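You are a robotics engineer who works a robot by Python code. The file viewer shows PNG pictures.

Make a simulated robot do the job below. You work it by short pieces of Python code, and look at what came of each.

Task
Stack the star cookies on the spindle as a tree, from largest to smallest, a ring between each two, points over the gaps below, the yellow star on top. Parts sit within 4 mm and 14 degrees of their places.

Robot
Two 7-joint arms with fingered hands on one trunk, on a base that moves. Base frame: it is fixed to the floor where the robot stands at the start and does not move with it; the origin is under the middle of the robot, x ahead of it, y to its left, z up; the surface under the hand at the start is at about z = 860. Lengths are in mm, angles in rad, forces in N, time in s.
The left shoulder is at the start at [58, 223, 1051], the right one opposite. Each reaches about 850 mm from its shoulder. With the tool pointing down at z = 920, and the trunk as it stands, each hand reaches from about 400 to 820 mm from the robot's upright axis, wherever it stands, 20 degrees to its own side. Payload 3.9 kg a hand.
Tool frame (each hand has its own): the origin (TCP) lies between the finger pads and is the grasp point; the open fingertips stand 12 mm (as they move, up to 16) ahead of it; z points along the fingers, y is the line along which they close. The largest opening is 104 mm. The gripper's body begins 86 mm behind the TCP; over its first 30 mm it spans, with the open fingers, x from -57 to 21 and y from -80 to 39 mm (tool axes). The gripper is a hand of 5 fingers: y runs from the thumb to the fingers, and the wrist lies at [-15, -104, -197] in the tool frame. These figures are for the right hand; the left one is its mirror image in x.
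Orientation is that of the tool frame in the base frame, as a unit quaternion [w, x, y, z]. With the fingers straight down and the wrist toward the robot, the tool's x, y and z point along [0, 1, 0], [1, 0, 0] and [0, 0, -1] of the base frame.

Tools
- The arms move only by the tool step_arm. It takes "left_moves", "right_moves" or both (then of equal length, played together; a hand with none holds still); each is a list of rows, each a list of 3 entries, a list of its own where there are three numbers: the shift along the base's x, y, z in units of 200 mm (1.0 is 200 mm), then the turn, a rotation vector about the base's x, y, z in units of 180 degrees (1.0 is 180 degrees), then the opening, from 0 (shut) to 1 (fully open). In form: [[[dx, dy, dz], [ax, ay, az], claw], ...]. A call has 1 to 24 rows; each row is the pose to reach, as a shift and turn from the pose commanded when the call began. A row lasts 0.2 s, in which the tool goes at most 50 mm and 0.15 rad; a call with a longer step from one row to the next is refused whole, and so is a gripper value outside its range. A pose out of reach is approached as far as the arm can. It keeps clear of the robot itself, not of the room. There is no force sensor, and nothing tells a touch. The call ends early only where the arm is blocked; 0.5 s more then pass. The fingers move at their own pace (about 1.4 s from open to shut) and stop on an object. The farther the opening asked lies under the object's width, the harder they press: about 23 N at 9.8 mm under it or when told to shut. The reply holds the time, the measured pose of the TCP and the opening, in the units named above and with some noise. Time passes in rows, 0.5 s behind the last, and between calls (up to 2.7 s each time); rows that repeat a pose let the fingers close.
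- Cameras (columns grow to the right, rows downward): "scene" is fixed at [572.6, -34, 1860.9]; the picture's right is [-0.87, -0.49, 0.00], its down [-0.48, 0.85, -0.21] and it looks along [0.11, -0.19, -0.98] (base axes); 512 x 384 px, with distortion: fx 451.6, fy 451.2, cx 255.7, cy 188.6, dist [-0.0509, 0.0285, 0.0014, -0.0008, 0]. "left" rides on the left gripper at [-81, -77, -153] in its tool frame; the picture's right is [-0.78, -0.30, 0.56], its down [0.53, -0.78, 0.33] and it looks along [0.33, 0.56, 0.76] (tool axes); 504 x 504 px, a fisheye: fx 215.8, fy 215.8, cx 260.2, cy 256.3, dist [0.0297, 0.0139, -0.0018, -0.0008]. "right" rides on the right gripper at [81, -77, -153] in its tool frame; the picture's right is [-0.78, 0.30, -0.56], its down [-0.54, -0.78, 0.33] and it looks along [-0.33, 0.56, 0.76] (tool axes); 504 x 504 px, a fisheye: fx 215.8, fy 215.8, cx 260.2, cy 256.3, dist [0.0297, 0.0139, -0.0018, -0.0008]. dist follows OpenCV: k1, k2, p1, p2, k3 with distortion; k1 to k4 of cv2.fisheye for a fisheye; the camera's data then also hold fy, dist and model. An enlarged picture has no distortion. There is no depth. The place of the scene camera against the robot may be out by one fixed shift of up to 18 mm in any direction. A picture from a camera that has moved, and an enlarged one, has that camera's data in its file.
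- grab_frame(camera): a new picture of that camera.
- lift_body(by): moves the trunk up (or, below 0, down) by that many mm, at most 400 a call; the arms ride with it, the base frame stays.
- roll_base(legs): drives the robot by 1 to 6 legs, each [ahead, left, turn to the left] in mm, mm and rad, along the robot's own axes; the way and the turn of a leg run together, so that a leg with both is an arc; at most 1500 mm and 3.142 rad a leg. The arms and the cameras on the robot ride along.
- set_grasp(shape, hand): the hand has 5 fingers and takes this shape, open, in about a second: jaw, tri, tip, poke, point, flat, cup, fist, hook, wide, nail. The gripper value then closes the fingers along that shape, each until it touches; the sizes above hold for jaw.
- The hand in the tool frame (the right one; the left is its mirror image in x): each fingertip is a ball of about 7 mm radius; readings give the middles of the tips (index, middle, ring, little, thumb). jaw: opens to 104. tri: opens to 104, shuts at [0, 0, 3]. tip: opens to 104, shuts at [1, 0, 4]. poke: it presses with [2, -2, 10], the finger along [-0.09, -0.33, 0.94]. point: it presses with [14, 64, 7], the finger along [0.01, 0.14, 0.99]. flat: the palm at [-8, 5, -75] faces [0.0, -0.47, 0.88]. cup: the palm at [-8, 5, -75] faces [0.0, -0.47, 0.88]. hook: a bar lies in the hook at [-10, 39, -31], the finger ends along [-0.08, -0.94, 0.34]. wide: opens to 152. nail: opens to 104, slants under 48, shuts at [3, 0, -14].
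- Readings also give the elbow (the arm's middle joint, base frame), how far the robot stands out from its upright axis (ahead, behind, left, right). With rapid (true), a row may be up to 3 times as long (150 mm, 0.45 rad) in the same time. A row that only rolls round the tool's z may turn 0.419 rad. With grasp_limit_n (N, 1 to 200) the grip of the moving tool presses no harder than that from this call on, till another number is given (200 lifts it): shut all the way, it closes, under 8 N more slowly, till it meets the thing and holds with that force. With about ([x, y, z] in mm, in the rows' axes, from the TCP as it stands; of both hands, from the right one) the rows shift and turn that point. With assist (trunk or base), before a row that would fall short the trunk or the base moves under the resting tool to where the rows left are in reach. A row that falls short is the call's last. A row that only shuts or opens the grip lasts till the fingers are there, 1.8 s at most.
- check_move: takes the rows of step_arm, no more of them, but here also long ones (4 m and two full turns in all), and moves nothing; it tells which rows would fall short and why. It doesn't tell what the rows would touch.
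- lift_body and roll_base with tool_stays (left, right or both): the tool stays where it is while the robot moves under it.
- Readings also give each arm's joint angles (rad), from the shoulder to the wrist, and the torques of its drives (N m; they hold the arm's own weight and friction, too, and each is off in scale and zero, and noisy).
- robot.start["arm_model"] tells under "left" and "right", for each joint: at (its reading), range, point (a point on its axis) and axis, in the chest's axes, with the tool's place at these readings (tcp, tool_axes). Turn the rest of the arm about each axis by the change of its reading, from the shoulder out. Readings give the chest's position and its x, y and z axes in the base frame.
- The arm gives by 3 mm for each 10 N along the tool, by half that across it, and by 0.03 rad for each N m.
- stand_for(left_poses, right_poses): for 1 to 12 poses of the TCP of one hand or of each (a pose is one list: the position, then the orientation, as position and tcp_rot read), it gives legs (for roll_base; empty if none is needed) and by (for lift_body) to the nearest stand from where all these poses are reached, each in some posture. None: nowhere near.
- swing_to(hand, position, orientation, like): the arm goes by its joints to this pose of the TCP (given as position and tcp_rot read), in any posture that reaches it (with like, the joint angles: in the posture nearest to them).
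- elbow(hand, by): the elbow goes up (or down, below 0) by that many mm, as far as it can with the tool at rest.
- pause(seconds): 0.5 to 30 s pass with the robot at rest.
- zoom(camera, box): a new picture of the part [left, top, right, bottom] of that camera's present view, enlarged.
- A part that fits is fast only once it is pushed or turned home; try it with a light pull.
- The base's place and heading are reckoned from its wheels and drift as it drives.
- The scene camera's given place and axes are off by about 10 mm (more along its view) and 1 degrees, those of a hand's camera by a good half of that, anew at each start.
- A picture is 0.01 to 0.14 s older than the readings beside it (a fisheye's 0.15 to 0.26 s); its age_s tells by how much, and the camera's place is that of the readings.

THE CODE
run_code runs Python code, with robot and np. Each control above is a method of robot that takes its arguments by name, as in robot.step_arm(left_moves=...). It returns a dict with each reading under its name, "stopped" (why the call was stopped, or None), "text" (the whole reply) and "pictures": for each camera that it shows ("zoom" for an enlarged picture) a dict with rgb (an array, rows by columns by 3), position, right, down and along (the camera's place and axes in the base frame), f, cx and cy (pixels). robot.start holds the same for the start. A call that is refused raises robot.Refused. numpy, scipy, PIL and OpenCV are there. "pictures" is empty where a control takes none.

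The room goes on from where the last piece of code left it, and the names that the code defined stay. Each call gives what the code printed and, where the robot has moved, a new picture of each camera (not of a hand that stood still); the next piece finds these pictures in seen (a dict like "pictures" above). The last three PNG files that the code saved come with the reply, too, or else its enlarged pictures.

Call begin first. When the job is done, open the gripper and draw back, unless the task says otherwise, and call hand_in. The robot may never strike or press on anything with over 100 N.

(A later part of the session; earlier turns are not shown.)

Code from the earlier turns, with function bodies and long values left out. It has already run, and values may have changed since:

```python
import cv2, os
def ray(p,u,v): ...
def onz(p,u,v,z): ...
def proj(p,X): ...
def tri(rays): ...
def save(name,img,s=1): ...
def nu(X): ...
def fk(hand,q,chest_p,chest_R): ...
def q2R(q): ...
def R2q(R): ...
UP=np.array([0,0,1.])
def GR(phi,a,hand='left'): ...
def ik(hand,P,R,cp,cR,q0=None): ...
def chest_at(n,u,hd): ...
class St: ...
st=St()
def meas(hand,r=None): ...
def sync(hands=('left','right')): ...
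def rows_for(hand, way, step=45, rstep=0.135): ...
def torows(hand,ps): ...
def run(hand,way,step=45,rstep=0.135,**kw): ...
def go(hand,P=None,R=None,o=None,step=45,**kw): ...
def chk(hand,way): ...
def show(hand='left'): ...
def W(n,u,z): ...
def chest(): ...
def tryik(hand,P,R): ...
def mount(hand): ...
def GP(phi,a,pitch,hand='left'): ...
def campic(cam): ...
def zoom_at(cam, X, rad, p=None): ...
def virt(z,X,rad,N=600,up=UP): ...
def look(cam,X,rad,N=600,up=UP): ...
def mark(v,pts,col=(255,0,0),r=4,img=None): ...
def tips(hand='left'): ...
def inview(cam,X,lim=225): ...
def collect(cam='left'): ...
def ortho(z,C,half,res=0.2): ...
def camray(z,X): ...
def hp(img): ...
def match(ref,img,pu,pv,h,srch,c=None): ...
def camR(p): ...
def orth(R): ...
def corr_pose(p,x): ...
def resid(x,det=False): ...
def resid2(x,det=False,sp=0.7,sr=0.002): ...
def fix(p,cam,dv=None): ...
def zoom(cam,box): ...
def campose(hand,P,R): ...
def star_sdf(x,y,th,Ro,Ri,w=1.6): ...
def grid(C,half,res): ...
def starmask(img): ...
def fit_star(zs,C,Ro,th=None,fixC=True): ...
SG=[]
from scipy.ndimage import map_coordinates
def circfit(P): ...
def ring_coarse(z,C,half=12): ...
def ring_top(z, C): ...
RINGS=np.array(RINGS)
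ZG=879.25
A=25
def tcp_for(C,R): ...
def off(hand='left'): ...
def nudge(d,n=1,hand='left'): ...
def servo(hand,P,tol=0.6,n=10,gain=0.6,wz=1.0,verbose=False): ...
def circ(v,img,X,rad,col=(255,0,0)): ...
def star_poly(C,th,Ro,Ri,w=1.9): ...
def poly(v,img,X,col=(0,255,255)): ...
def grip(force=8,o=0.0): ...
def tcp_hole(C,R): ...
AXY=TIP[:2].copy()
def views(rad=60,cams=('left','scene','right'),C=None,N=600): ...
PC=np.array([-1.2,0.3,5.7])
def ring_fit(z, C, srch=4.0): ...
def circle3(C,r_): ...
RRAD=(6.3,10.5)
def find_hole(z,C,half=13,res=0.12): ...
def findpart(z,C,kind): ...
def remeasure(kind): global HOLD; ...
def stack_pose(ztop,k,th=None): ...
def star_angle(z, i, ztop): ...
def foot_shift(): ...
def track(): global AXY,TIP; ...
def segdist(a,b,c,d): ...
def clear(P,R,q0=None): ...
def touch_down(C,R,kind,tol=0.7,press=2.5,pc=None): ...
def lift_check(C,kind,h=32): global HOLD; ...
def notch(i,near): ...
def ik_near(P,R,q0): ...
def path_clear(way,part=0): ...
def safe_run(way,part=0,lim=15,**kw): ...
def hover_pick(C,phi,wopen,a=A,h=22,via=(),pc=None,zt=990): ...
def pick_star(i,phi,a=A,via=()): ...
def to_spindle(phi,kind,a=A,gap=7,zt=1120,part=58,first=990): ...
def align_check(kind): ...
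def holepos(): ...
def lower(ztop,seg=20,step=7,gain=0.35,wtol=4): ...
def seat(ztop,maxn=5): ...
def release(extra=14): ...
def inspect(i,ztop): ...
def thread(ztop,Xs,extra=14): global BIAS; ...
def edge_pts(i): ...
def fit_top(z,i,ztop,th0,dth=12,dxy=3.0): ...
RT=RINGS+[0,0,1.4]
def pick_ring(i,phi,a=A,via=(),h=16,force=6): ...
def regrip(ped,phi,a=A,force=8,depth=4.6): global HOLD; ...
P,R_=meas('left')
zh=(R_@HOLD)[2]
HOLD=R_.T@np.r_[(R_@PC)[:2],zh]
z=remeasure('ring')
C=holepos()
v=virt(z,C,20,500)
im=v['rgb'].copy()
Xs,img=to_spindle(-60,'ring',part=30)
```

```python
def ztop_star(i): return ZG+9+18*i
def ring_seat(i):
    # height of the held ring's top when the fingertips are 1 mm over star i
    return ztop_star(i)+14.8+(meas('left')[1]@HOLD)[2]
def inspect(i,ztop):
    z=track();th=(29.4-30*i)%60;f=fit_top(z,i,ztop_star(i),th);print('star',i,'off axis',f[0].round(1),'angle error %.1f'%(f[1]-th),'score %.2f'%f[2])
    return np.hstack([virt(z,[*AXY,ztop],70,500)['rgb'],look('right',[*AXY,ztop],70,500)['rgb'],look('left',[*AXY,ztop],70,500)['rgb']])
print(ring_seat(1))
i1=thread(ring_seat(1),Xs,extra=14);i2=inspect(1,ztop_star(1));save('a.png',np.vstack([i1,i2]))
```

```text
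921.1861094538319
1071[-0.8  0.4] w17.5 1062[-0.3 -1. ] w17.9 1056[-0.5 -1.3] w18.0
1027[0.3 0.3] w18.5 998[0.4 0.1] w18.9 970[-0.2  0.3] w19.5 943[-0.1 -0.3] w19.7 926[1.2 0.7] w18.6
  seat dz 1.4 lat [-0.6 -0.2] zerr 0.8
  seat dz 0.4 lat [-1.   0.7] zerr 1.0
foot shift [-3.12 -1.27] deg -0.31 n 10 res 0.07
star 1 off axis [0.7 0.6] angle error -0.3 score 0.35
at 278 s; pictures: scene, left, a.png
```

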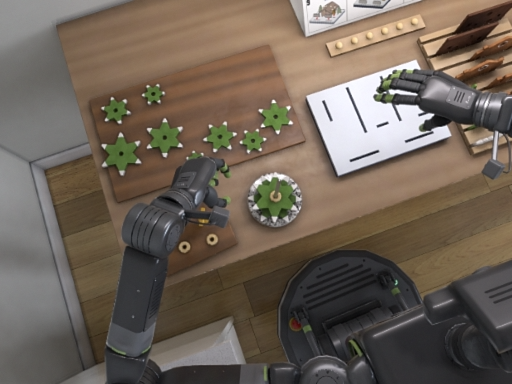

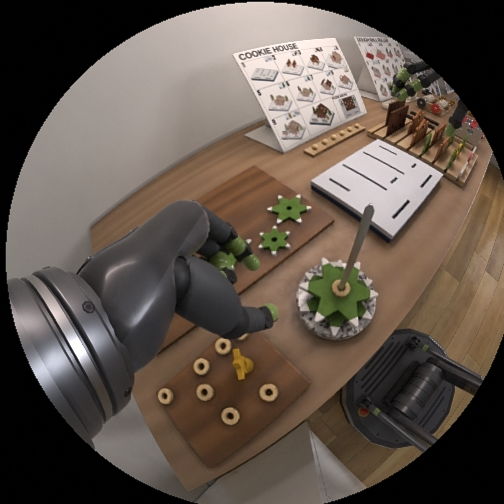

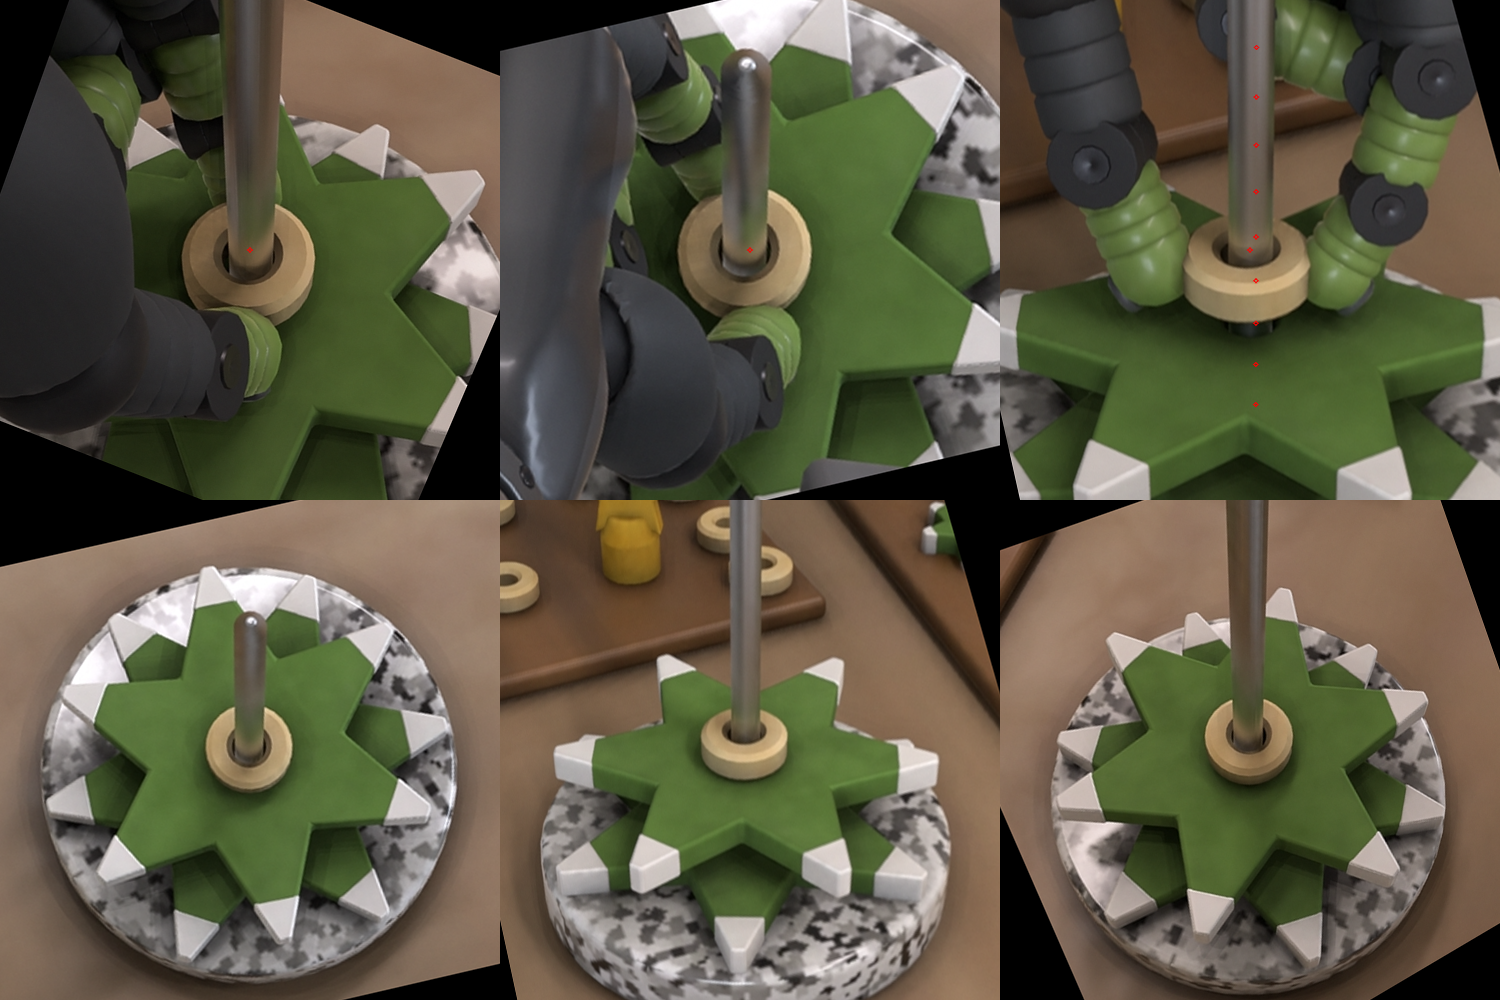

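```python
def do_star(i,near,via=(),first=990):
    ia=pick_star(i,notch(i,near),via=via)
    Xs,ib=to_spindle(-60.6 if i%2==0 else -90.6,'star',part=SG[i][1],first=first)
    if Xs is None or np.linalg.norm(Xs[:2]-AXY)>2.6 or np.linalg.norm((Xs-holepos())[:2])>2.2: save('a.png',ib);raise RuntimeError('alignment')
    ic=thread(ztop_star(i)-0.5,Xs);id_=inspect(i,ztop_star(i))
    top=np.hstack([ia,ib[:,1000:]]);save('a.png',np.vstack([top,np.hstack([ic[:,1000:],id_[:,:1000]])]))
do_star(2,-24)
```

```text
clear {'fore': 208, 'hand': 124, 'cam': 146, 'part': 77, 'elbow_z': 1014}
left t 282.6 P [ 972.4 -111.6  905.5] err [-0.872 -0.004  0.273] rot err [ 0.27 -0.06 -0.26] w 73.4 elbow [675.0, 189.7, 1013.5] q [1.398, 1.075, -0.948, 1.187, 1.491, -1.075, 0.38]
star seen [0.039 0.968 0.   ]
down [ 1.   0.5 -0.7] zerr 2.2
grip w 50.4 [-0.1, 33.4, 4.2] [-0.7, -33.3, 3.1] P [ 972.1 -111.4  881.7] t 288.3
lifted, hold [0.077 1.637 4.483] w 50.1
clear {'fore': 210, 'hand': 88, 'cam': 206, 'part': 177, 'elbow_z': 1023}
hold [-1.321  0.755  5.128] w 49.1 hole-axis: reading [-0.5  0.2] scene None z 1080.1
Traceback (most recent call last):
  File "code50", line 8, in <module>
    do_star(2,-24)
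    ~~~~~~~^^^^^^^
  File "code50", line 5, in do_star
    if Xs is None or np.linalg.norm(Xs[:2]-AXY)>2.6 or np.linalg.norm((Xs-holepos())[:2])>2.2: save('a.png',ib);raise RuntimeError('alignment')
                                                                                                                ^^^^^^^^^^^^^^^^^^^^^^^^^^^^^^^
RuntimeError: alignment
at 297 s; pictures: scene, left, a.png
```

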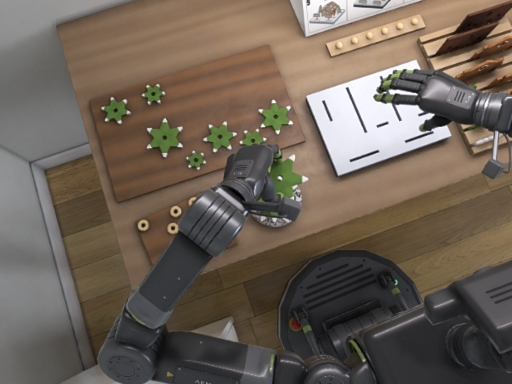

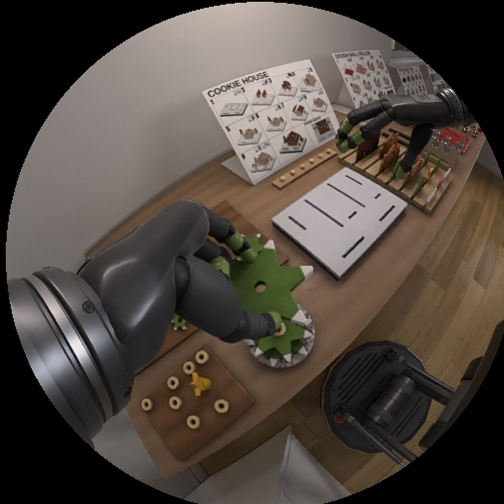

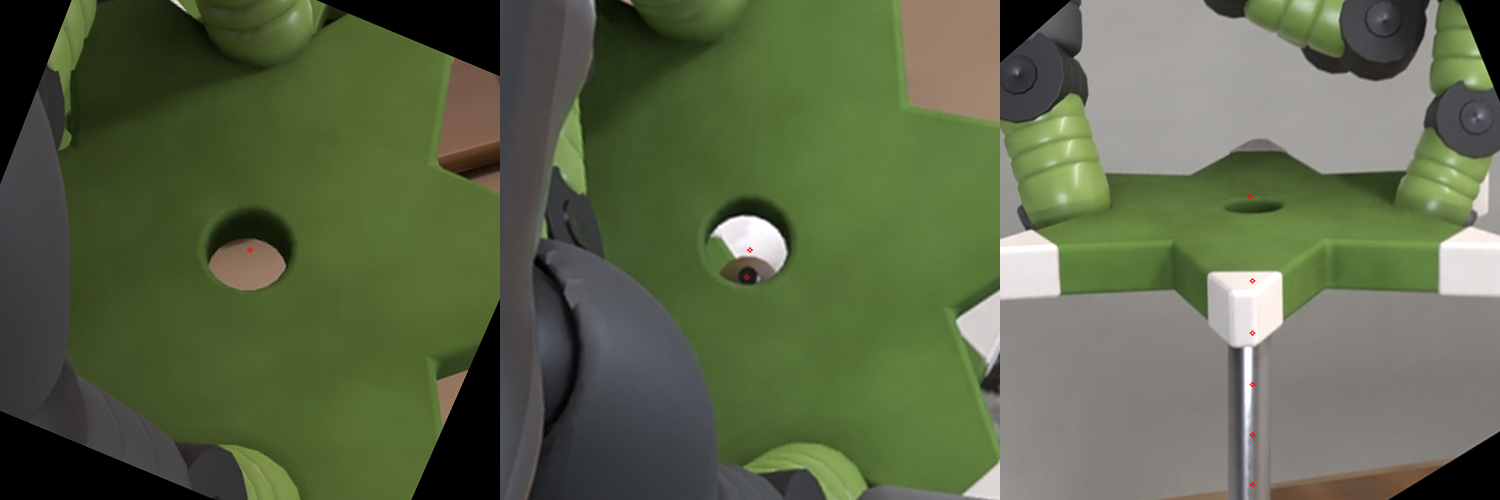

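```python
def hole_edge(z,C,srch=3.5):
    res=0.1;img,to=ortho(z,C,12,res);f=np.log(cv2.GaussianBlur(img.astype(np.float32),(0,0),1.5)+10);n=(img.shape[0]-1)/2
    t=np.linspace(0,2*np.pi,72,endpoint=False);c=np.zeros(2)
    def samp(cx,cy,r_): return np.stack([map_coordinates(f[...,k],[n+(cy[:,None]+r_*np.sin(t))/res,n+(cx[:,None]+r_*np.cos(t))/res],order=1) for k in range(3)],-1)
    for hs,stp in ((srch,0.2),(0.25,0.05)):
        g=np.arange(-hs,hs+1e-6,stp);cx,cy=[a.ravel() for a in np.meshgrid(c[0]+g,c[1]+g)]
        o_=samp(cx,cy,5.9);i_=samp(cx,cy,4.7);ref=np.median(samp(np.zeros(1),np.zeros(1),9.5)[0],0)
        sc_=(np.minimum(np.linalg.norm(i_-ref,axis=-1),0.6)-np.minimum(np.linalg.norm(o_-ref,axis=-1),0.6)).mean(1);k=np.argmax(sc_);c=np.array([cx[k],cy[k]])
    return to(n+c[0]/res,n+c[1]/res),sc_[k]
def findpart(z,C,kind):
    if kind=='ring':
        f=ring_fit(z,C);return f[0] if f[1]>0.015 else None
    f=find_hole(z,C)
    if f is not None: return f[0]
    f=hole_edge(z,C);return f[0] if f[1]>0.2 else None
Xs,ib=align_check('star')
assert Xs is not None and np.linalg.norm(Xs[:2]-AXY)<2
ic=thread(ztop_star(2)-0.5,Xs);id_=inspect(2,ztop_star(2));save('a.png',np.vstack([ic,id_]))
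```

```text
hold [-1.335  0.748  5.135] w 49.1 hole-axis: reading [-0.5  0.2] scene [ 0.1 -0.8] z 1080.1
1072[-0.3 -1.1] w49.1 1063[-1.3  0.1] w49.1 1054[-0.2 -0.4] w49.1
1027[-0.4  0.3] w49.1 997[-0.8  0. ] w49.0 970[-0.5 -1. ] w49.0 942[-1.5 -0.7] w48.8 927[0.6 0.4] w49.4
  seat dz 0.4 lat [0.2 2.2] zerr -0.6
foot shift [-3.13 -1.33] deg -0.39 n 8 res 0.05
star 2 off axis [0.4 0.6] angle error 0.4 score 0.37
at 312 s; pictures: scene, left, a.png
```

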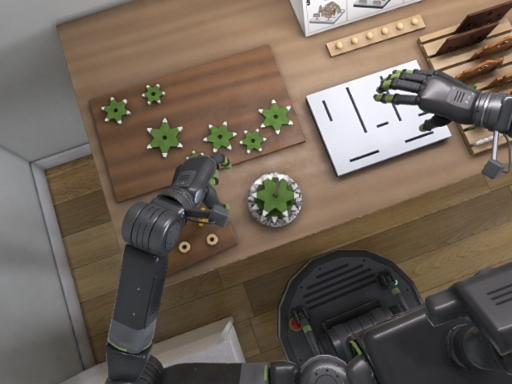

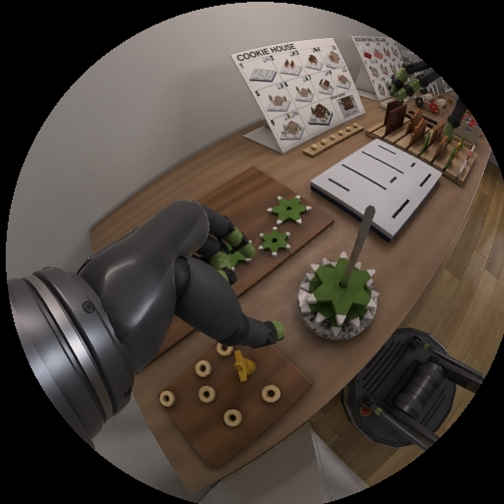

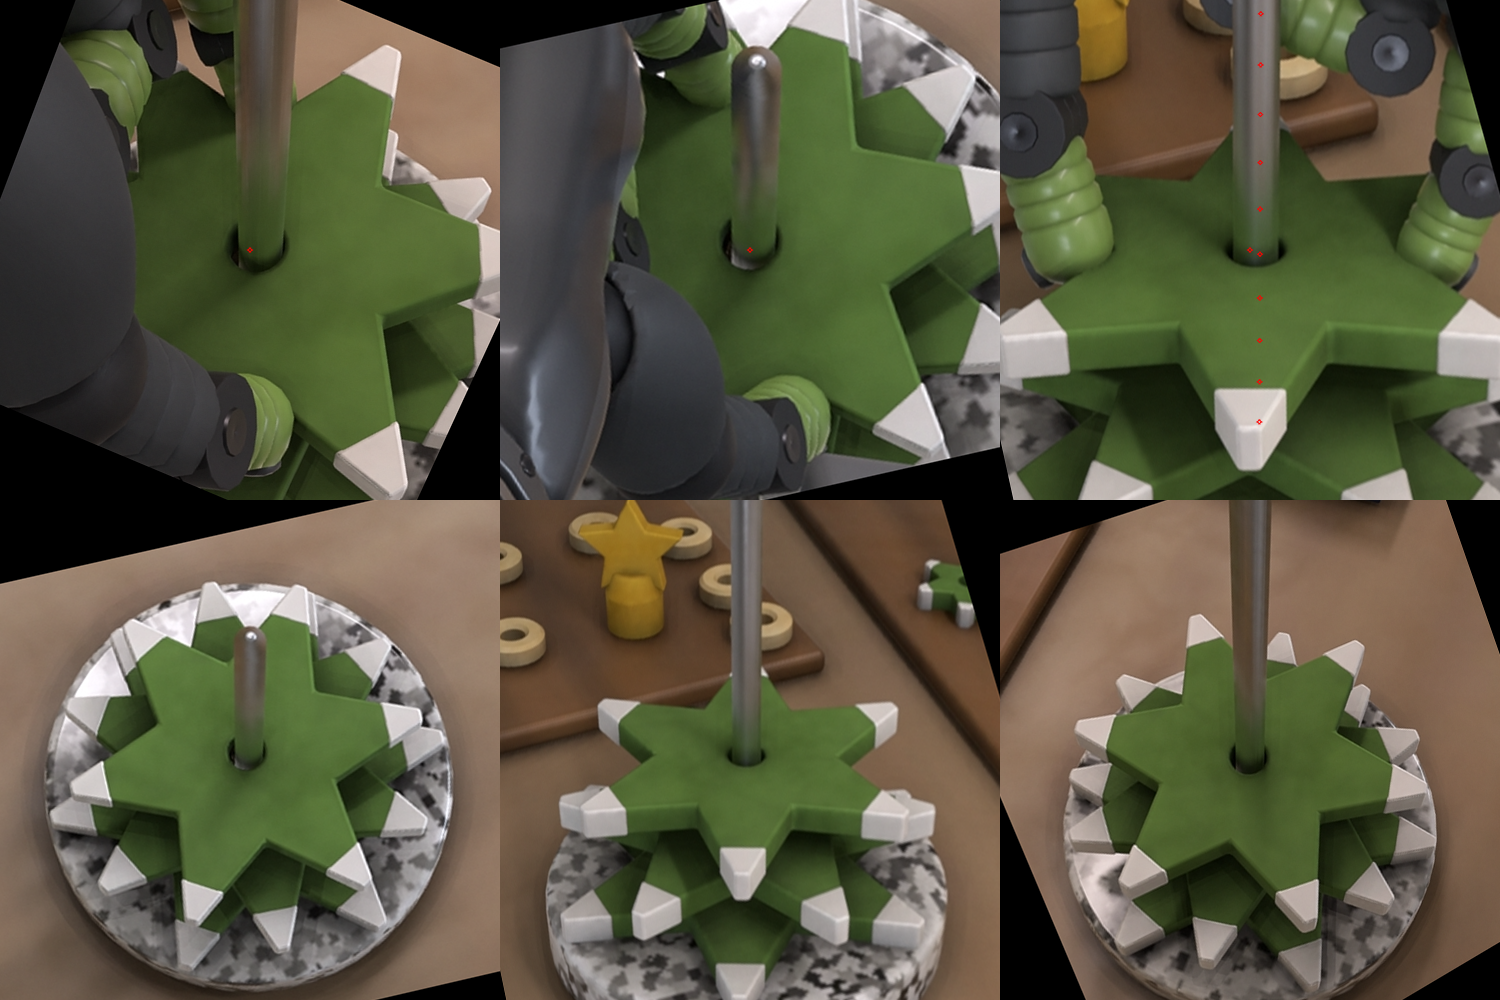

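```python
def heights(ii):
    zc=np.mean([ztop_star(i) for i in ii]);ZZ={cam:zoom_at(cam,[*AXY,zc],max(72-4*min(ii),45)) for cam in ('scene','right')};out=[]
    for i in ii:
        rays=[];th=(29.4-30*i)%60;sc=[]
        for cam,z in ZZ.items():
            f=fit_top(z,i,ztop_star(i),th,dth=6,dxy=3 if cam=='scene' else 6);X=np.r_[AXY+f[0],ztop_star(i)];rays.append((z['position'],(X-z['position'])/np.linalg.norm(X-z['position'])));sc.append((round(f[1]-th,1),round(float(f[2]),2)))
        X,e_=tri(rays);out.append(X[2]);print(' star',i,'dz %.1f'%(X[2]-ztop_star(i)),(X[:2]-AXY).round(1),e_,np.array(sc).tolist())
    return out
heights([0,1,2])
def regrip(ped,phi,a=A,force=8,depth=4.4):
    global HOLD
    R=GR(phi,a);Ct=RT[ped]+[0,0,9.0];c=st.cmd['left'][0];Pt=tcp_hole(Ct,R);o_=off()
    run('left',[(c+[0,0,8],None,None,8),(np.r_[(Pt+o_)[:2],c[2]+8],R,None,14)],rstep=0.08)
    st.r=robot.pause(seconds=0.5);remeasure('ring');Pt=tcp_hole(Ct,meas('left')[1])
    go('left',st.cmd['left'][0]+(Pt+[0,0,4]-meas('left')[0]),step=5)
    servo('left',Pt+[0,0,3],tol=0.9,wz=0.25,n=8)
    for k in range(4):
        d=Pt-meas('left')[0]
        if d[2]>-0.9: break
        go('left',st.cmd['left'][0]+np.r_[0.3*d[:2],max(d[2]+0.3,-2.0)])
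    print('set down',(meas('left')[0]-Pt).round(1))
    go('left',o=34/104);run('left',[(None,None,None)]*2)
    z=zoom_at('left',Ct,30);X=findpart(z,Ct,'ring');print('on pedestal',X-Ct);i0=look('right',Ct,30,500)['rgb']
    if X is None or np.linalg.norm(X-Ct)>3.8: save('a.png',np.hstack([i0,virt(z,Ct,30,500)['rgb']]));raise RuntimeError('pedestal')
    R_=meas('left')[1];Pg=X-R_@PC-[0,0,depth]
    go('left',st.cmd['left'][0]+(Pg-meas('left')[0]),step=3)
    for k in range(3):
        e=servo('left',Pg,tol=0.9,wz=0.8,n=6,gain=0.5);st.r=robot.pause(seconds=0.5)
        z=zoom_at('left',X,30);X2=ring_fit(z,X,2.4)[0];P,R_=meas('left');x0=np.cross(UP,R_[:,1]);ex=(X2-P-R_@PC)@x0;print('off line %.1f dz %.1f'%(ex,P[2]-Pg[2]),X2-X)
        if abs(ex)<1.2: break
        Pg[:2]=(X2-R_@PC)[:2]
    grip(force);P,R_=meas('left');lift_check(np.r_[(P+R_@PC)[:2],X[2]],'ring',h=24);C=holepos()
    return np.hstack([i0,mark(look('left',C,30,500),[C],r=2),look('right',C,30,500)['rgb']])
ia=pick_ring(0,-35);ib=regrip(7,-50);save('a.png',np.vstack([ia,ib]))
```

```text
star 0 dz -3.3 [-0.6  1.5] [0.67, 0.67] [[-0.3, 0.14], [1.5, 0.1]]
 star 1 dz -3.0 [1. 0.] [0.08, 0.08] [[-0.6, 0.14], [-2.3, 0.1]]
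 star 2 dz -2.4 [0.3 0.5] [0.49, 0.49] [[0.4, 0.37], [0.5, 0.25]]
clear {'fore': 214, 'hand': 126, 'cam': 153, 'part': 76, 'elbow_z': 1040}
left t 316.2 P [841.6  -0.8 903.7] err [ 0.841  0.108 -0.659] rot err [-0.1  -0.05  0.04] w 37.4 elbow [572.0, 325.7, 1075.0] q [1.091, 1.639, -0.92, 1.71, 1.955, -0.885, 0.15]
ring seen [-0.1 -1.1  0. ]
down [-0.6  0.6 -0.3] zerr 2.5
ring off the pinch line -0.2
grip w 16.8 [0.2, 17.0, 3.7] [-0.8, -17.1, 3.3] P [839.5   1.2 882.2] t 323.8
part not found in hand [835.749  -5.594 893.384] [839.149  -2.944 893.384]
Traceback (most recent call last):
  File "code52", line 35, in <module>
    ia=pick_ring(0,-35);ib=regrip(7,-50);save('a.png',np.vstack([ia,ib]))
  File "code46", line 12, in pick_ring
    grip(force);lift_check(X,'ring',h=h);C=holepos()
                ~~~~~~~~~~^^^^^^^^^^^^^^
  File "code41", line 21, in lift_check
    z=remeasure(kind);C=holepos();print('lifted, hold',HOLD,'w',st.r['left_width'])
  File "code35", line 23, in remeasure
    if X is None or np.linalg.norm(X-C)>4: print('part not found in hand',X,C);save('a.png',views(40));raise RuntimeError('hold')
                                                                                                       ^^^^^^^^^^^^^^^^^^^^^^^^^^
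RuntimeError: hold
at 325 s; pictures: scene, left, a.png
```

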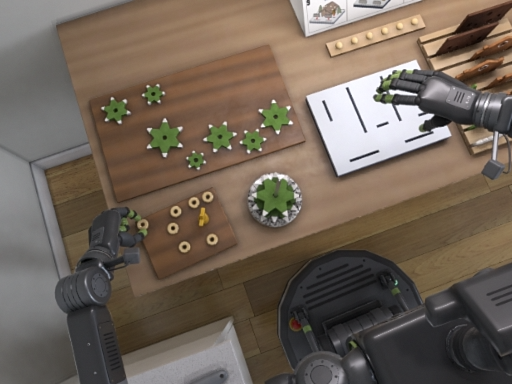

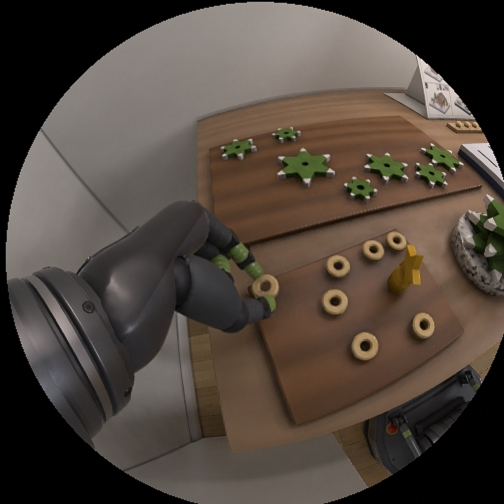

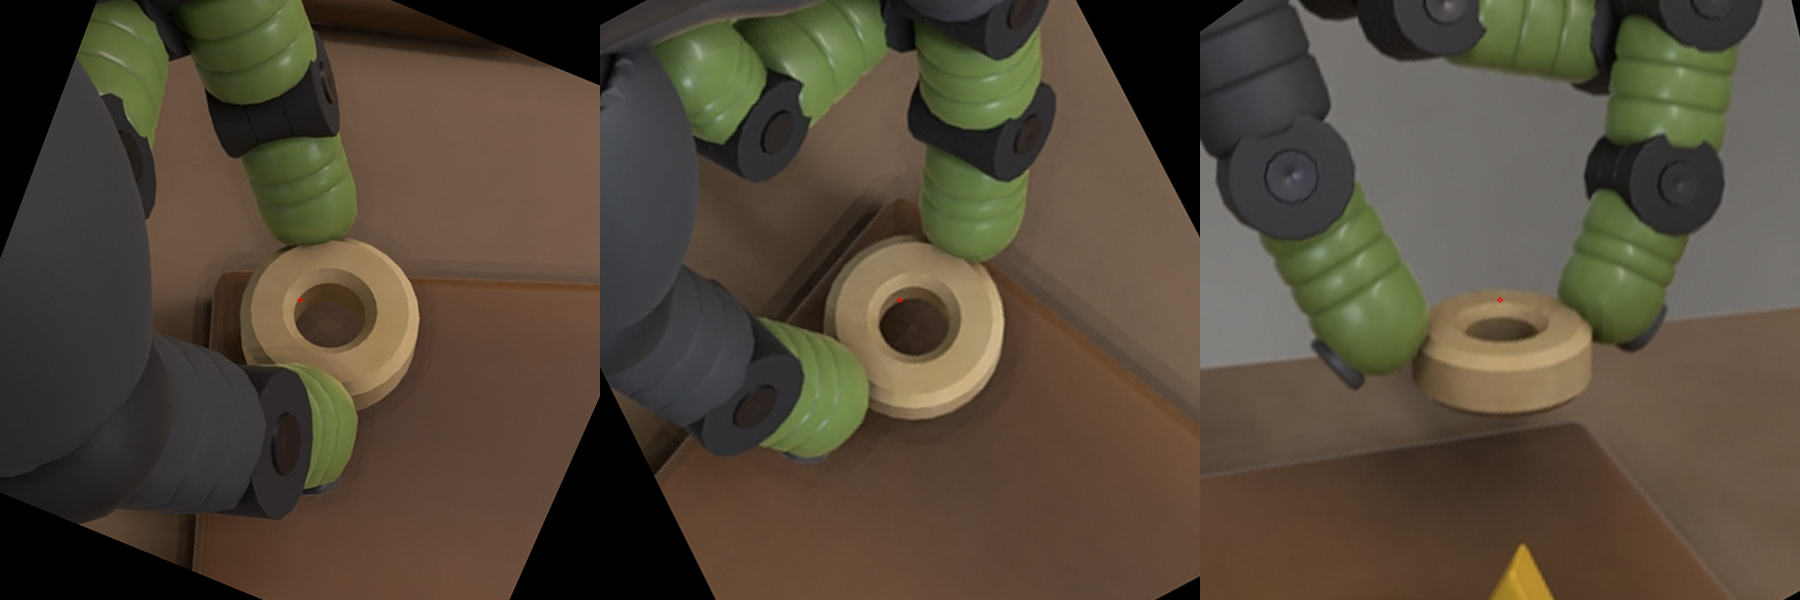

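```python
P,R_=meas('left');HOLD=R_.T@(np.array([836.2,-5.9,892.0])-P);remeasure('ring');print(HOLD)
ib=regrip(7,-45);save('a.png',ib)
```

```text
[-4.483  1.685  8.501]
set down [0.2 0.6 0.9]
on pedestal [2.3  0.65 0.  ]
off line -0.4 dz -0.7 [-0.05  0.05  0.  ]
grip w 15.0 [-1.1, 13.9, 4.4] [-0.1, -18.2, 2.7] P [738.3  -3.7 886.8] t 339.0
lifted, hold [-3.883 -1.911  1.316] w 15.0
at 341 s; pictures: scene, left, a.png
```

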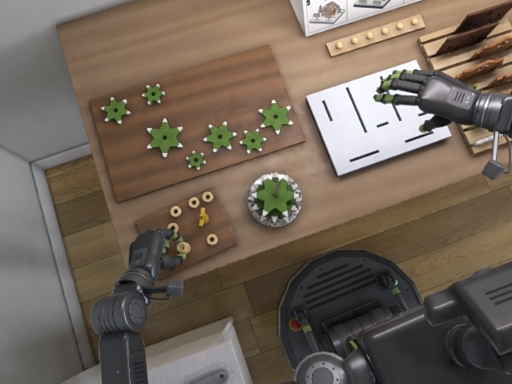

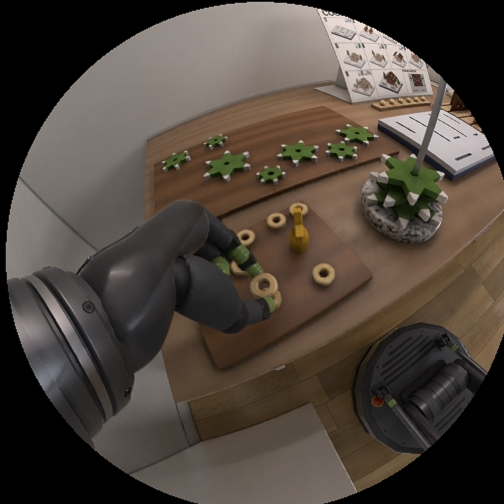

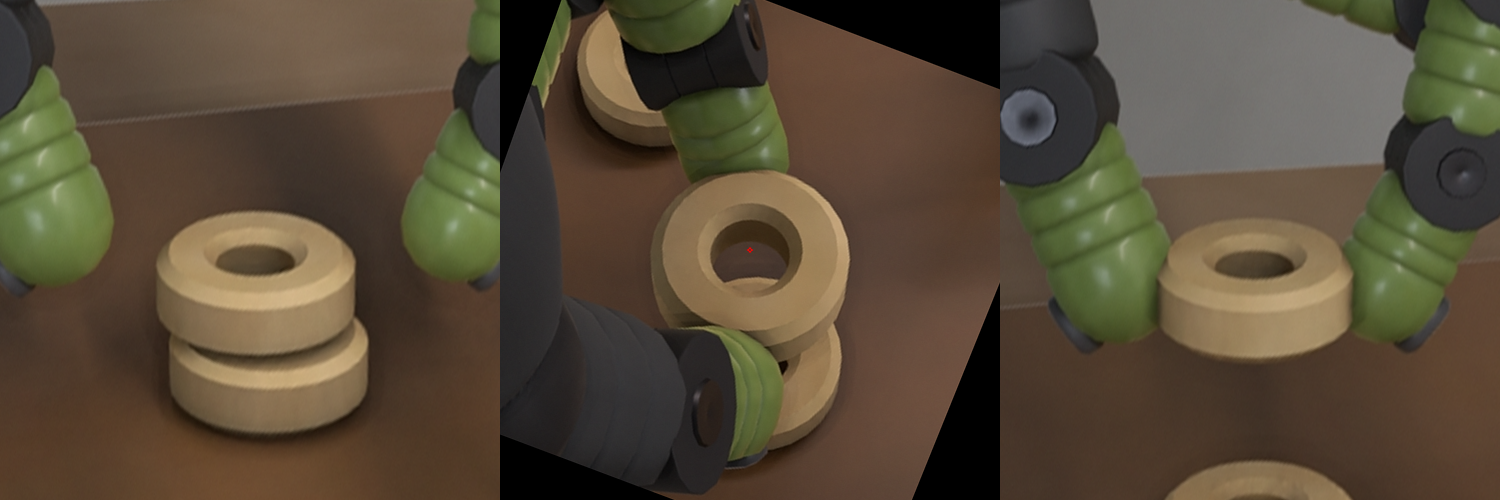

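```python
PC=np.array([-0.3,0.0,5.7])
def do_thread_ring(i,a=A,phi=-60):
    Xs,ib=to_spindle(phi,'ring',part=30,a=a)
    if Xs is None or np.linalg.norm(Xs[:2]-AXY)>2.8 or np.linalg.norm((Xs-holepos())[:2])>2.2: save('a.png',ib);raise RuntimeError('alignment')
    ic=thread(ring_seat(i),Xs);id_=inspect(i,ztop_star(i));return np.vstack([ib,np.hstack([ic[:,1000:],id_[:,:1000]])])
save('a.png',do_thread_ring(2))
```

```text
clear {'fore': 205, 'hand': 89, 'cam': 205, 'part': 139, 'elbow_z': 1059}
hold [-6.996  0.278  2.763] w 14.2 hole-axis: reading [-1.  -2.7] scene [-0.9 -2.2] z 1080.3
1069[-0.9 -1.3] w14.2 1063[ 0.4 -0.3] w13.9 1052[-0.4 -0.4] w14.8
1023[-0.1 -0. ] w14.1 997[-0.1  0.8] w14.2 968[-0.6  1.3] w13.6 944[-0.3  0.6] w13.5
  seat dz 2.5 lat [0.5 1.1] zerr 0.6
  seat dz 0.2 lat [0.9 1.6] zerr 0.5
foot shift [-3.12 -1.31] deg -0.38 n 8 res 0.05
star 2 off axis [0.4 0.6] angle error 0.5 score 0.37
at 362 s; pictures: scene, left, a.png
```

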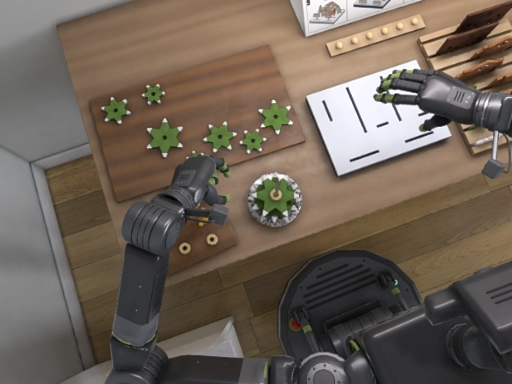

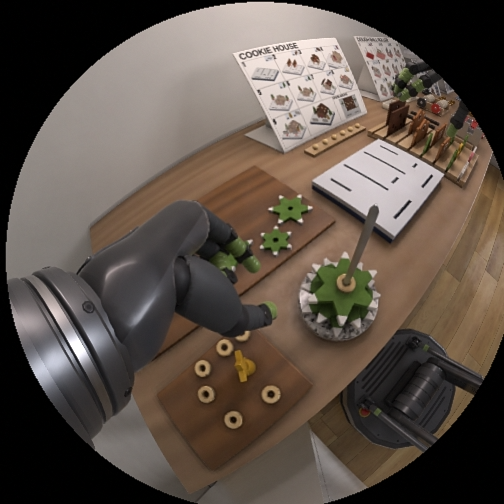

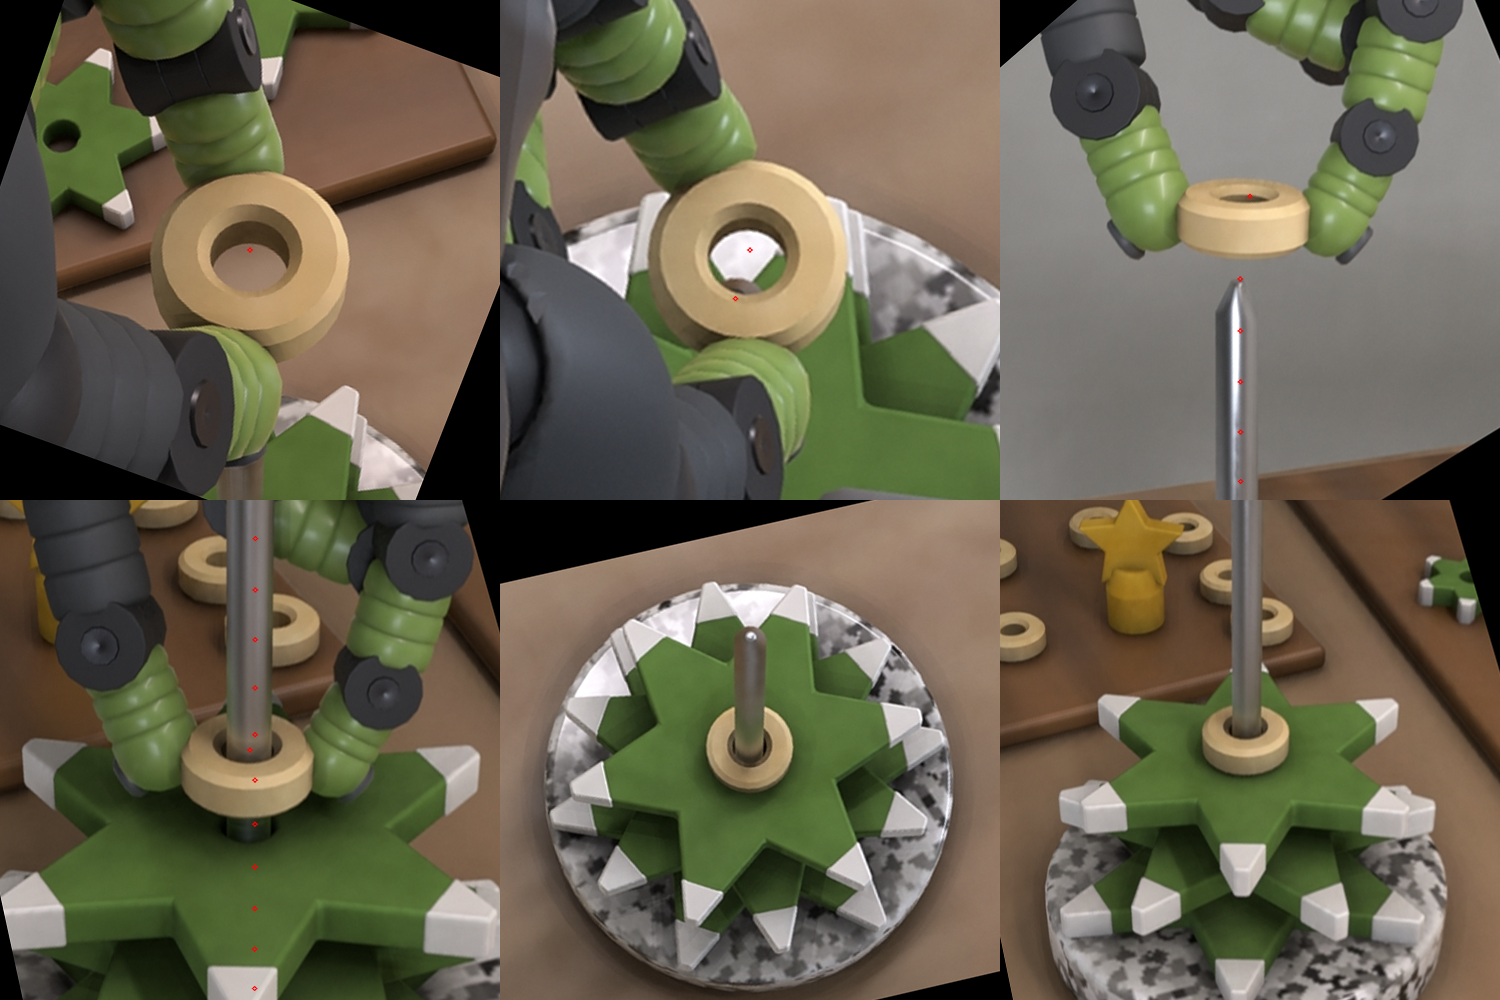

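```python
PC=np.array([0.55,0.0,5.7])
do_star(3,-27)
```

```text
clear {'fore': 202, 'hand': 120, 'cam': 140, 'part': 75, 'elbow_z': 979}
left t 364.9 P [ 908.2 -193.4  903.1] err [-1.002  0.674 -1.512] rot err [-0.01 -0.23 -0.09] w 68.6 elbow [676.9, 163.5, 977.6] q [1.237, 0.958, -0.747, 1.431, 1.25, -1.157, 0.616]
star seen [1.056 1.973 0.   ]
down [-2.2 -0.1  0.9] zerr 2.2
grip w 46.8 [0.4, 27.8, 4.4] [-1.4, -34.2, 2.3] P [ 909.6 -193.6  881.5] t 372.2
lifted, hold [-0.986 -0.158  4.853] w 46.5
clear {'fore': 180, 'hand': 88, 'cam': 195, 'part': 156, 'elbow_z': 988}
hold [ 0.652 -1.703  4.088] w 46.4 hole-axis: reading [ 2.5 -0.2] scene [ 2.1 -1.1] z 1079.1
1072[0.6 1.5] w46.4 1061[0.2 0.1] w46.4 1055[-0.5 -1.1] w46.4
1027[-0.2  1.2] w46.3 1000[2.1 0.2] w46.4 971[-0.4  0.7] w46.4 944[-1.1 -0.2] w46.4
  seat dz 1.7 lat [ 0.5 -0.1] zerr -0.5
  seat dz -0.4 lat [-0.3  0.4] zerr -1.2
foot shift [-3.14 -1.31] deg -0.42 n 6 res 0.06
star 3 off axis [-0.8  0.4] angle error -0.6 score 0.39
at 399 s; pictures: scene, left, a.png
```

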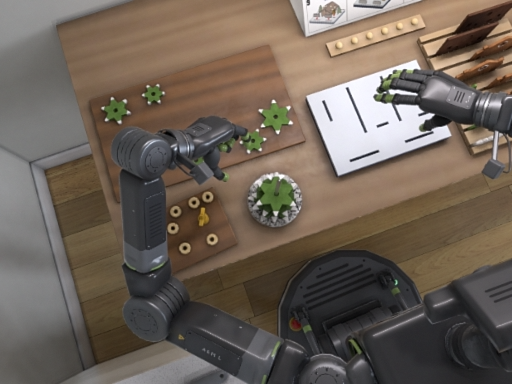

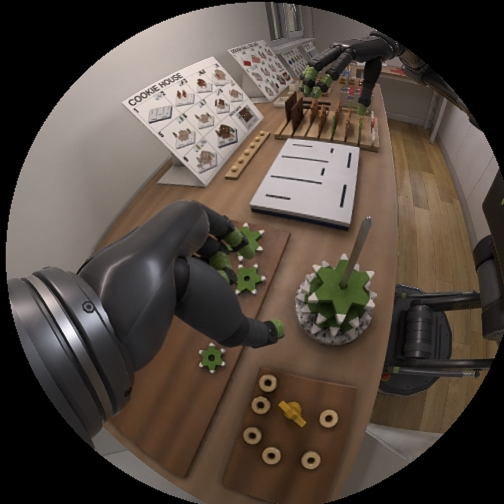

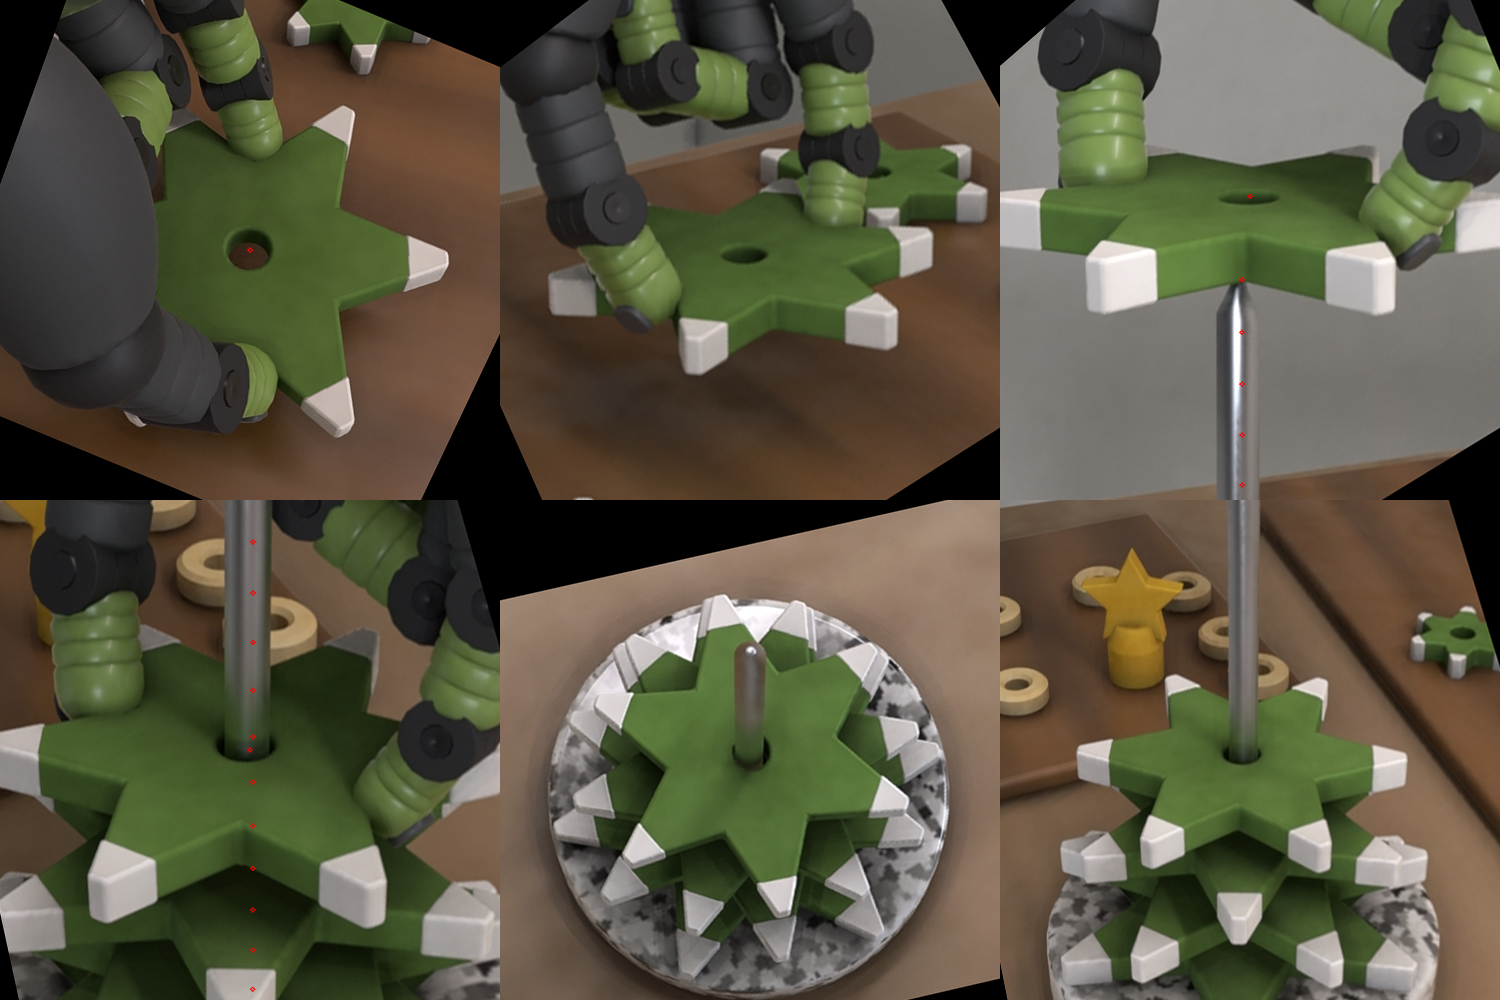

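```python
def elbow_up(zwant=1120):
    e=st.r['left_elbow'][2]
    if e<zwant-25:
        P0=meas('left')[0];st.r=robot.elbow(hand='left',by=float(zwant-e));print('elbow',e,'->',st.r['left_elbow'],'tcp moved',meas('left')[0]-P0);sync(['left'])
def rescan(ii):
    z=zoom_at('scene',RT[ii].mean(0),60)
    for i in ii:
        f=ring_fit(z,RT[i]);print('ring',i,'moved',(f[0]-RT[i])[:2].round(1),'score %.3f'%f[1])
        if f[1]>0.02: RT[i,:2]=f[0][:2]
def remeasure(kind,lim=5.0):
    global HOLD
    P,R=meas('left');C=P+R@HOLD;z=zoom_at('left',C,30);X=findpart(z,C,kind)
    if X is None or np.linalg.norm(X-C)>lim: print('part not found in hand',X,C);save('a.png',views(40));raise RuntimeError('hold')
    HOLD=R.T@(X-P);return z
def offline():
    R=meas('left')[1];x0=np.cross(UP,R[:,1]);return float((R@HOLD)@x0)
elbow_up();rescan([2,7])
ia=pick_ring(2,-12,via=[([790,-40,1030],None,36/104)],force=5);print('x0',offline())
ib=regrip(7,-45,force=6);print('x0',offline());save('a.png',np.vstack([ia,ib]))
```

```text
elbow 1006.0 -> [676.9, 164.0, 1123.0] tcp moved [ 0.5 -0.3 -0.3]
ring 2 moved [-0.  -0.3] score 0.030
ring 7 moved [-0.8 -0.8] score 0.029
clear {'fore': 213, 'hand': 115, 'cam': 159, 'part': 63, 'elbow_z': 1045}
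left t 407.0 P [780.5 -29.5 906. ] err [0.839 0.525 0.902] rot err [0.05 0.   0.03] w 33.0 elbow [542.7, 346.8, 1043.3] q [1.901, 1.74, -1.63, 2.192, 1.288, -0.974, 1.129]
ring seen [-0.95  0.75  0.  ]
down [-1.  -1.  -0.5] zerr 1.8
ring off the pinch line 1.0
grip w 12.4 [-0.2, 15.7, 4.8] [-1.8, -16.8, 3.4] P [778.1 -30.1 883.1] t 413.8
lifted, hold [ 3.358 -0.472  4.047] w 11.9
x0 1.3371199164370189
part not found in hand None [733.001  -7.212 901.315]
Traceback (most recent call last):
  File "code56", line 20, in <module>
    ib=regrip(7,-45,force=6);print('x0',offline());save('a.png',np.vstack([ia,ib]))
  File "code52", line 15, in regrip
    st.r=robot.pause(seconds=0.5);remeasure('ring');Pt=tcp_hole(Ct,meas('left')[1])
                                  ~~~~~~~~~^^^^^^^^
  File "code56", line 14, in remeasure
    if X is None or np.linalg.norm(X-C)>lim: print('part not found in hand',X,C);save('a.png',views(40));raise RuntimeError('hold')
                                                                                                         ^^^^^^^^^^^^^^^^^^^^^^^^^^
RuntimeError: hold
at 418 s; pictures: scene, left, a.png
```

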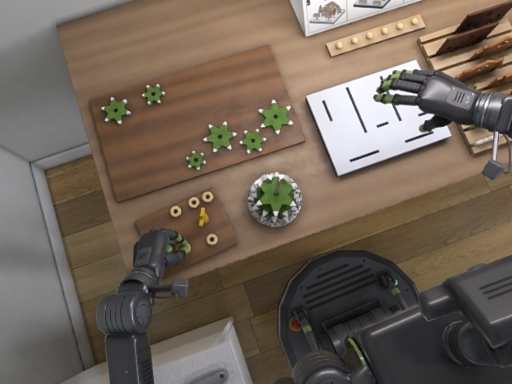

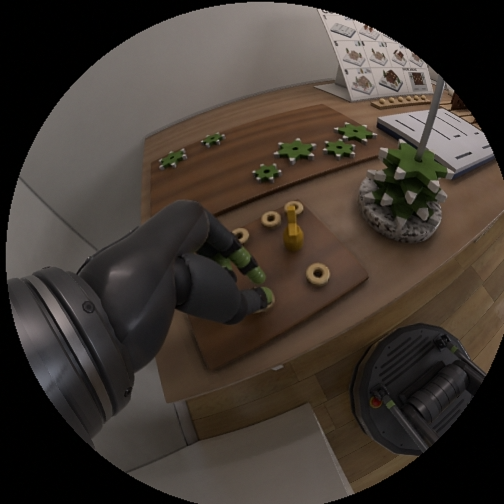

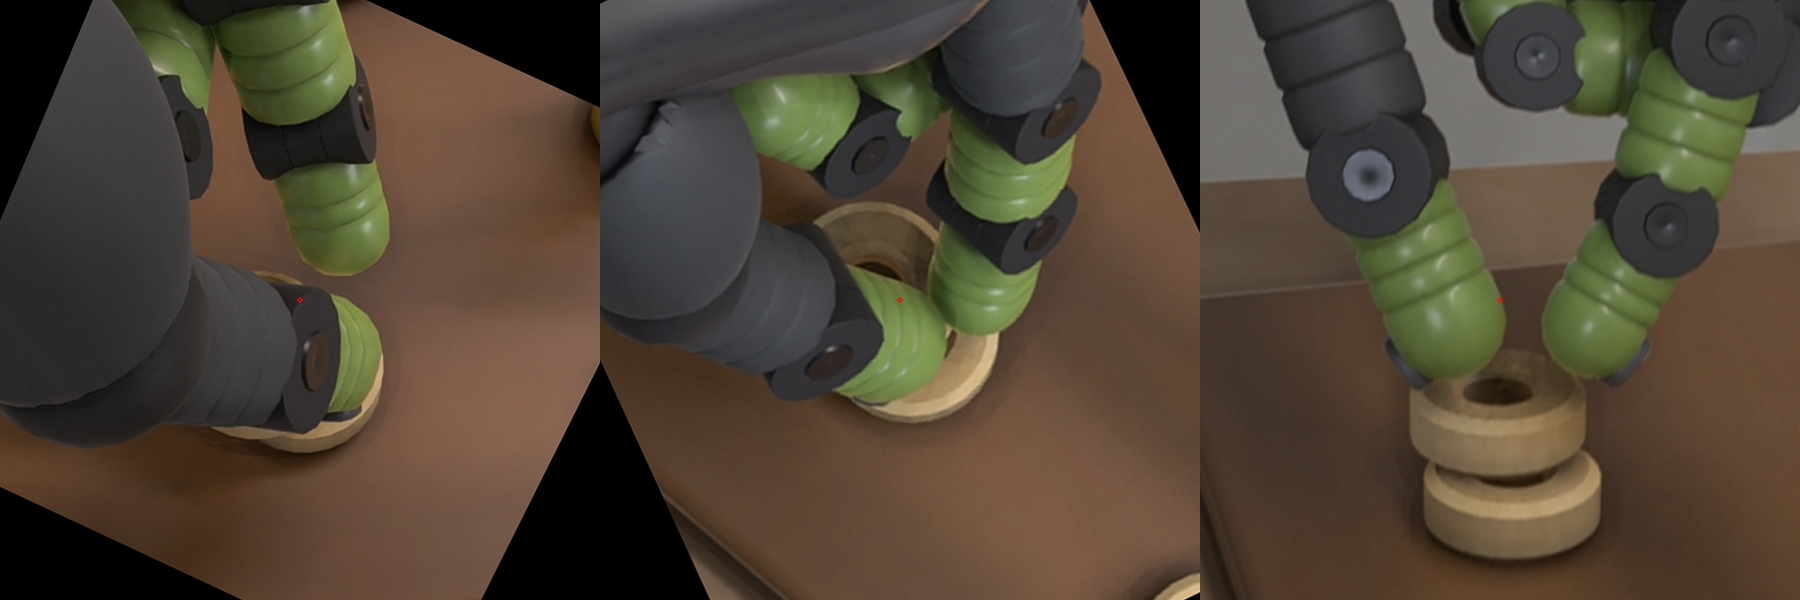

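```python
go('left',st.cmd['left'][0]+[0,0,8],step=8);go('left',o=36/104);run('left',[(None,None,None)]*3);st.r=robot.pause(seconds=0.5)
def hand_axes():
    R=meas('left')[1];y0=R[:,1]*[1,1,0];y0/=np.linalg.norm(y0);return np.cross(UP,y0),y0
def ball_line(z):
    # sideways place (along x0, from the TCP) of the two fingertip balls, from their outlines
    P,R=meas('left');x0,y0=hand_axes();ft=np.array(st.r['left_fingertips']);out=[]
    xs=np.arange(-20,8,0.05)
    for k,rad in ((0,7.1),(4,8.1)):
        ys=ft[k,1]+np.arange(-5,5.1,0.5);X=P+xs[None,:,None]*x0+ys[:,None,None]*y0-4.6*UP
        uv=proj(z,X.reshape(-1,3)).astype(np.float32).reshape(len(ys),len(xs),2)
        f=cv2.remap(np.ascontiguousarray(z['rgb']),uv[...,0],uv[...,1],cv2.INTER_LINEAR).astype(float)
        g=(f[...,1]>1.03*f[...,0])&(f[...,1]>1.2*f[...,2]);e=[xs[np.argmax(row)] for row in g if row.any()]
        out.append(np.sort(e)[1]+rad if len(e)>2 else np.nan)
    return np.array(out)
Ct=RT[7]+[0,0,9];zs=zoom_at('scene',Ct,35);zl=zoom_at('left',Ct,40)
g_=Ct+[5,6,0];Xs=ring_fit(zs,g_,5);Xl=ring_fit(zl,g_,5);print(Xs[0]-Ct,Xs[1],Xl[0]-Ct,Xl[1],ball_line(zl))
ims=[]
for z,X in ((zs,Xs[0]),(zl,Xl[0])):
    v=virt(z,Ct,35,500);im=v['rgb'].copy()
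    for r_ in RRAD: poly(v,im,circle3(X,r_))
    ims.append(im)
save('a.png',np.hstack(ims+[look('right',Ct,35,500)['rgb']]))
```

```text
[3.4  6.05 0.  ] 0.03193185574235467 [3.25 6.35 0.  ] 0.02656491714635148 [-1.45 -0.85]
at 421 s; pictures: scene, left, a.png
```

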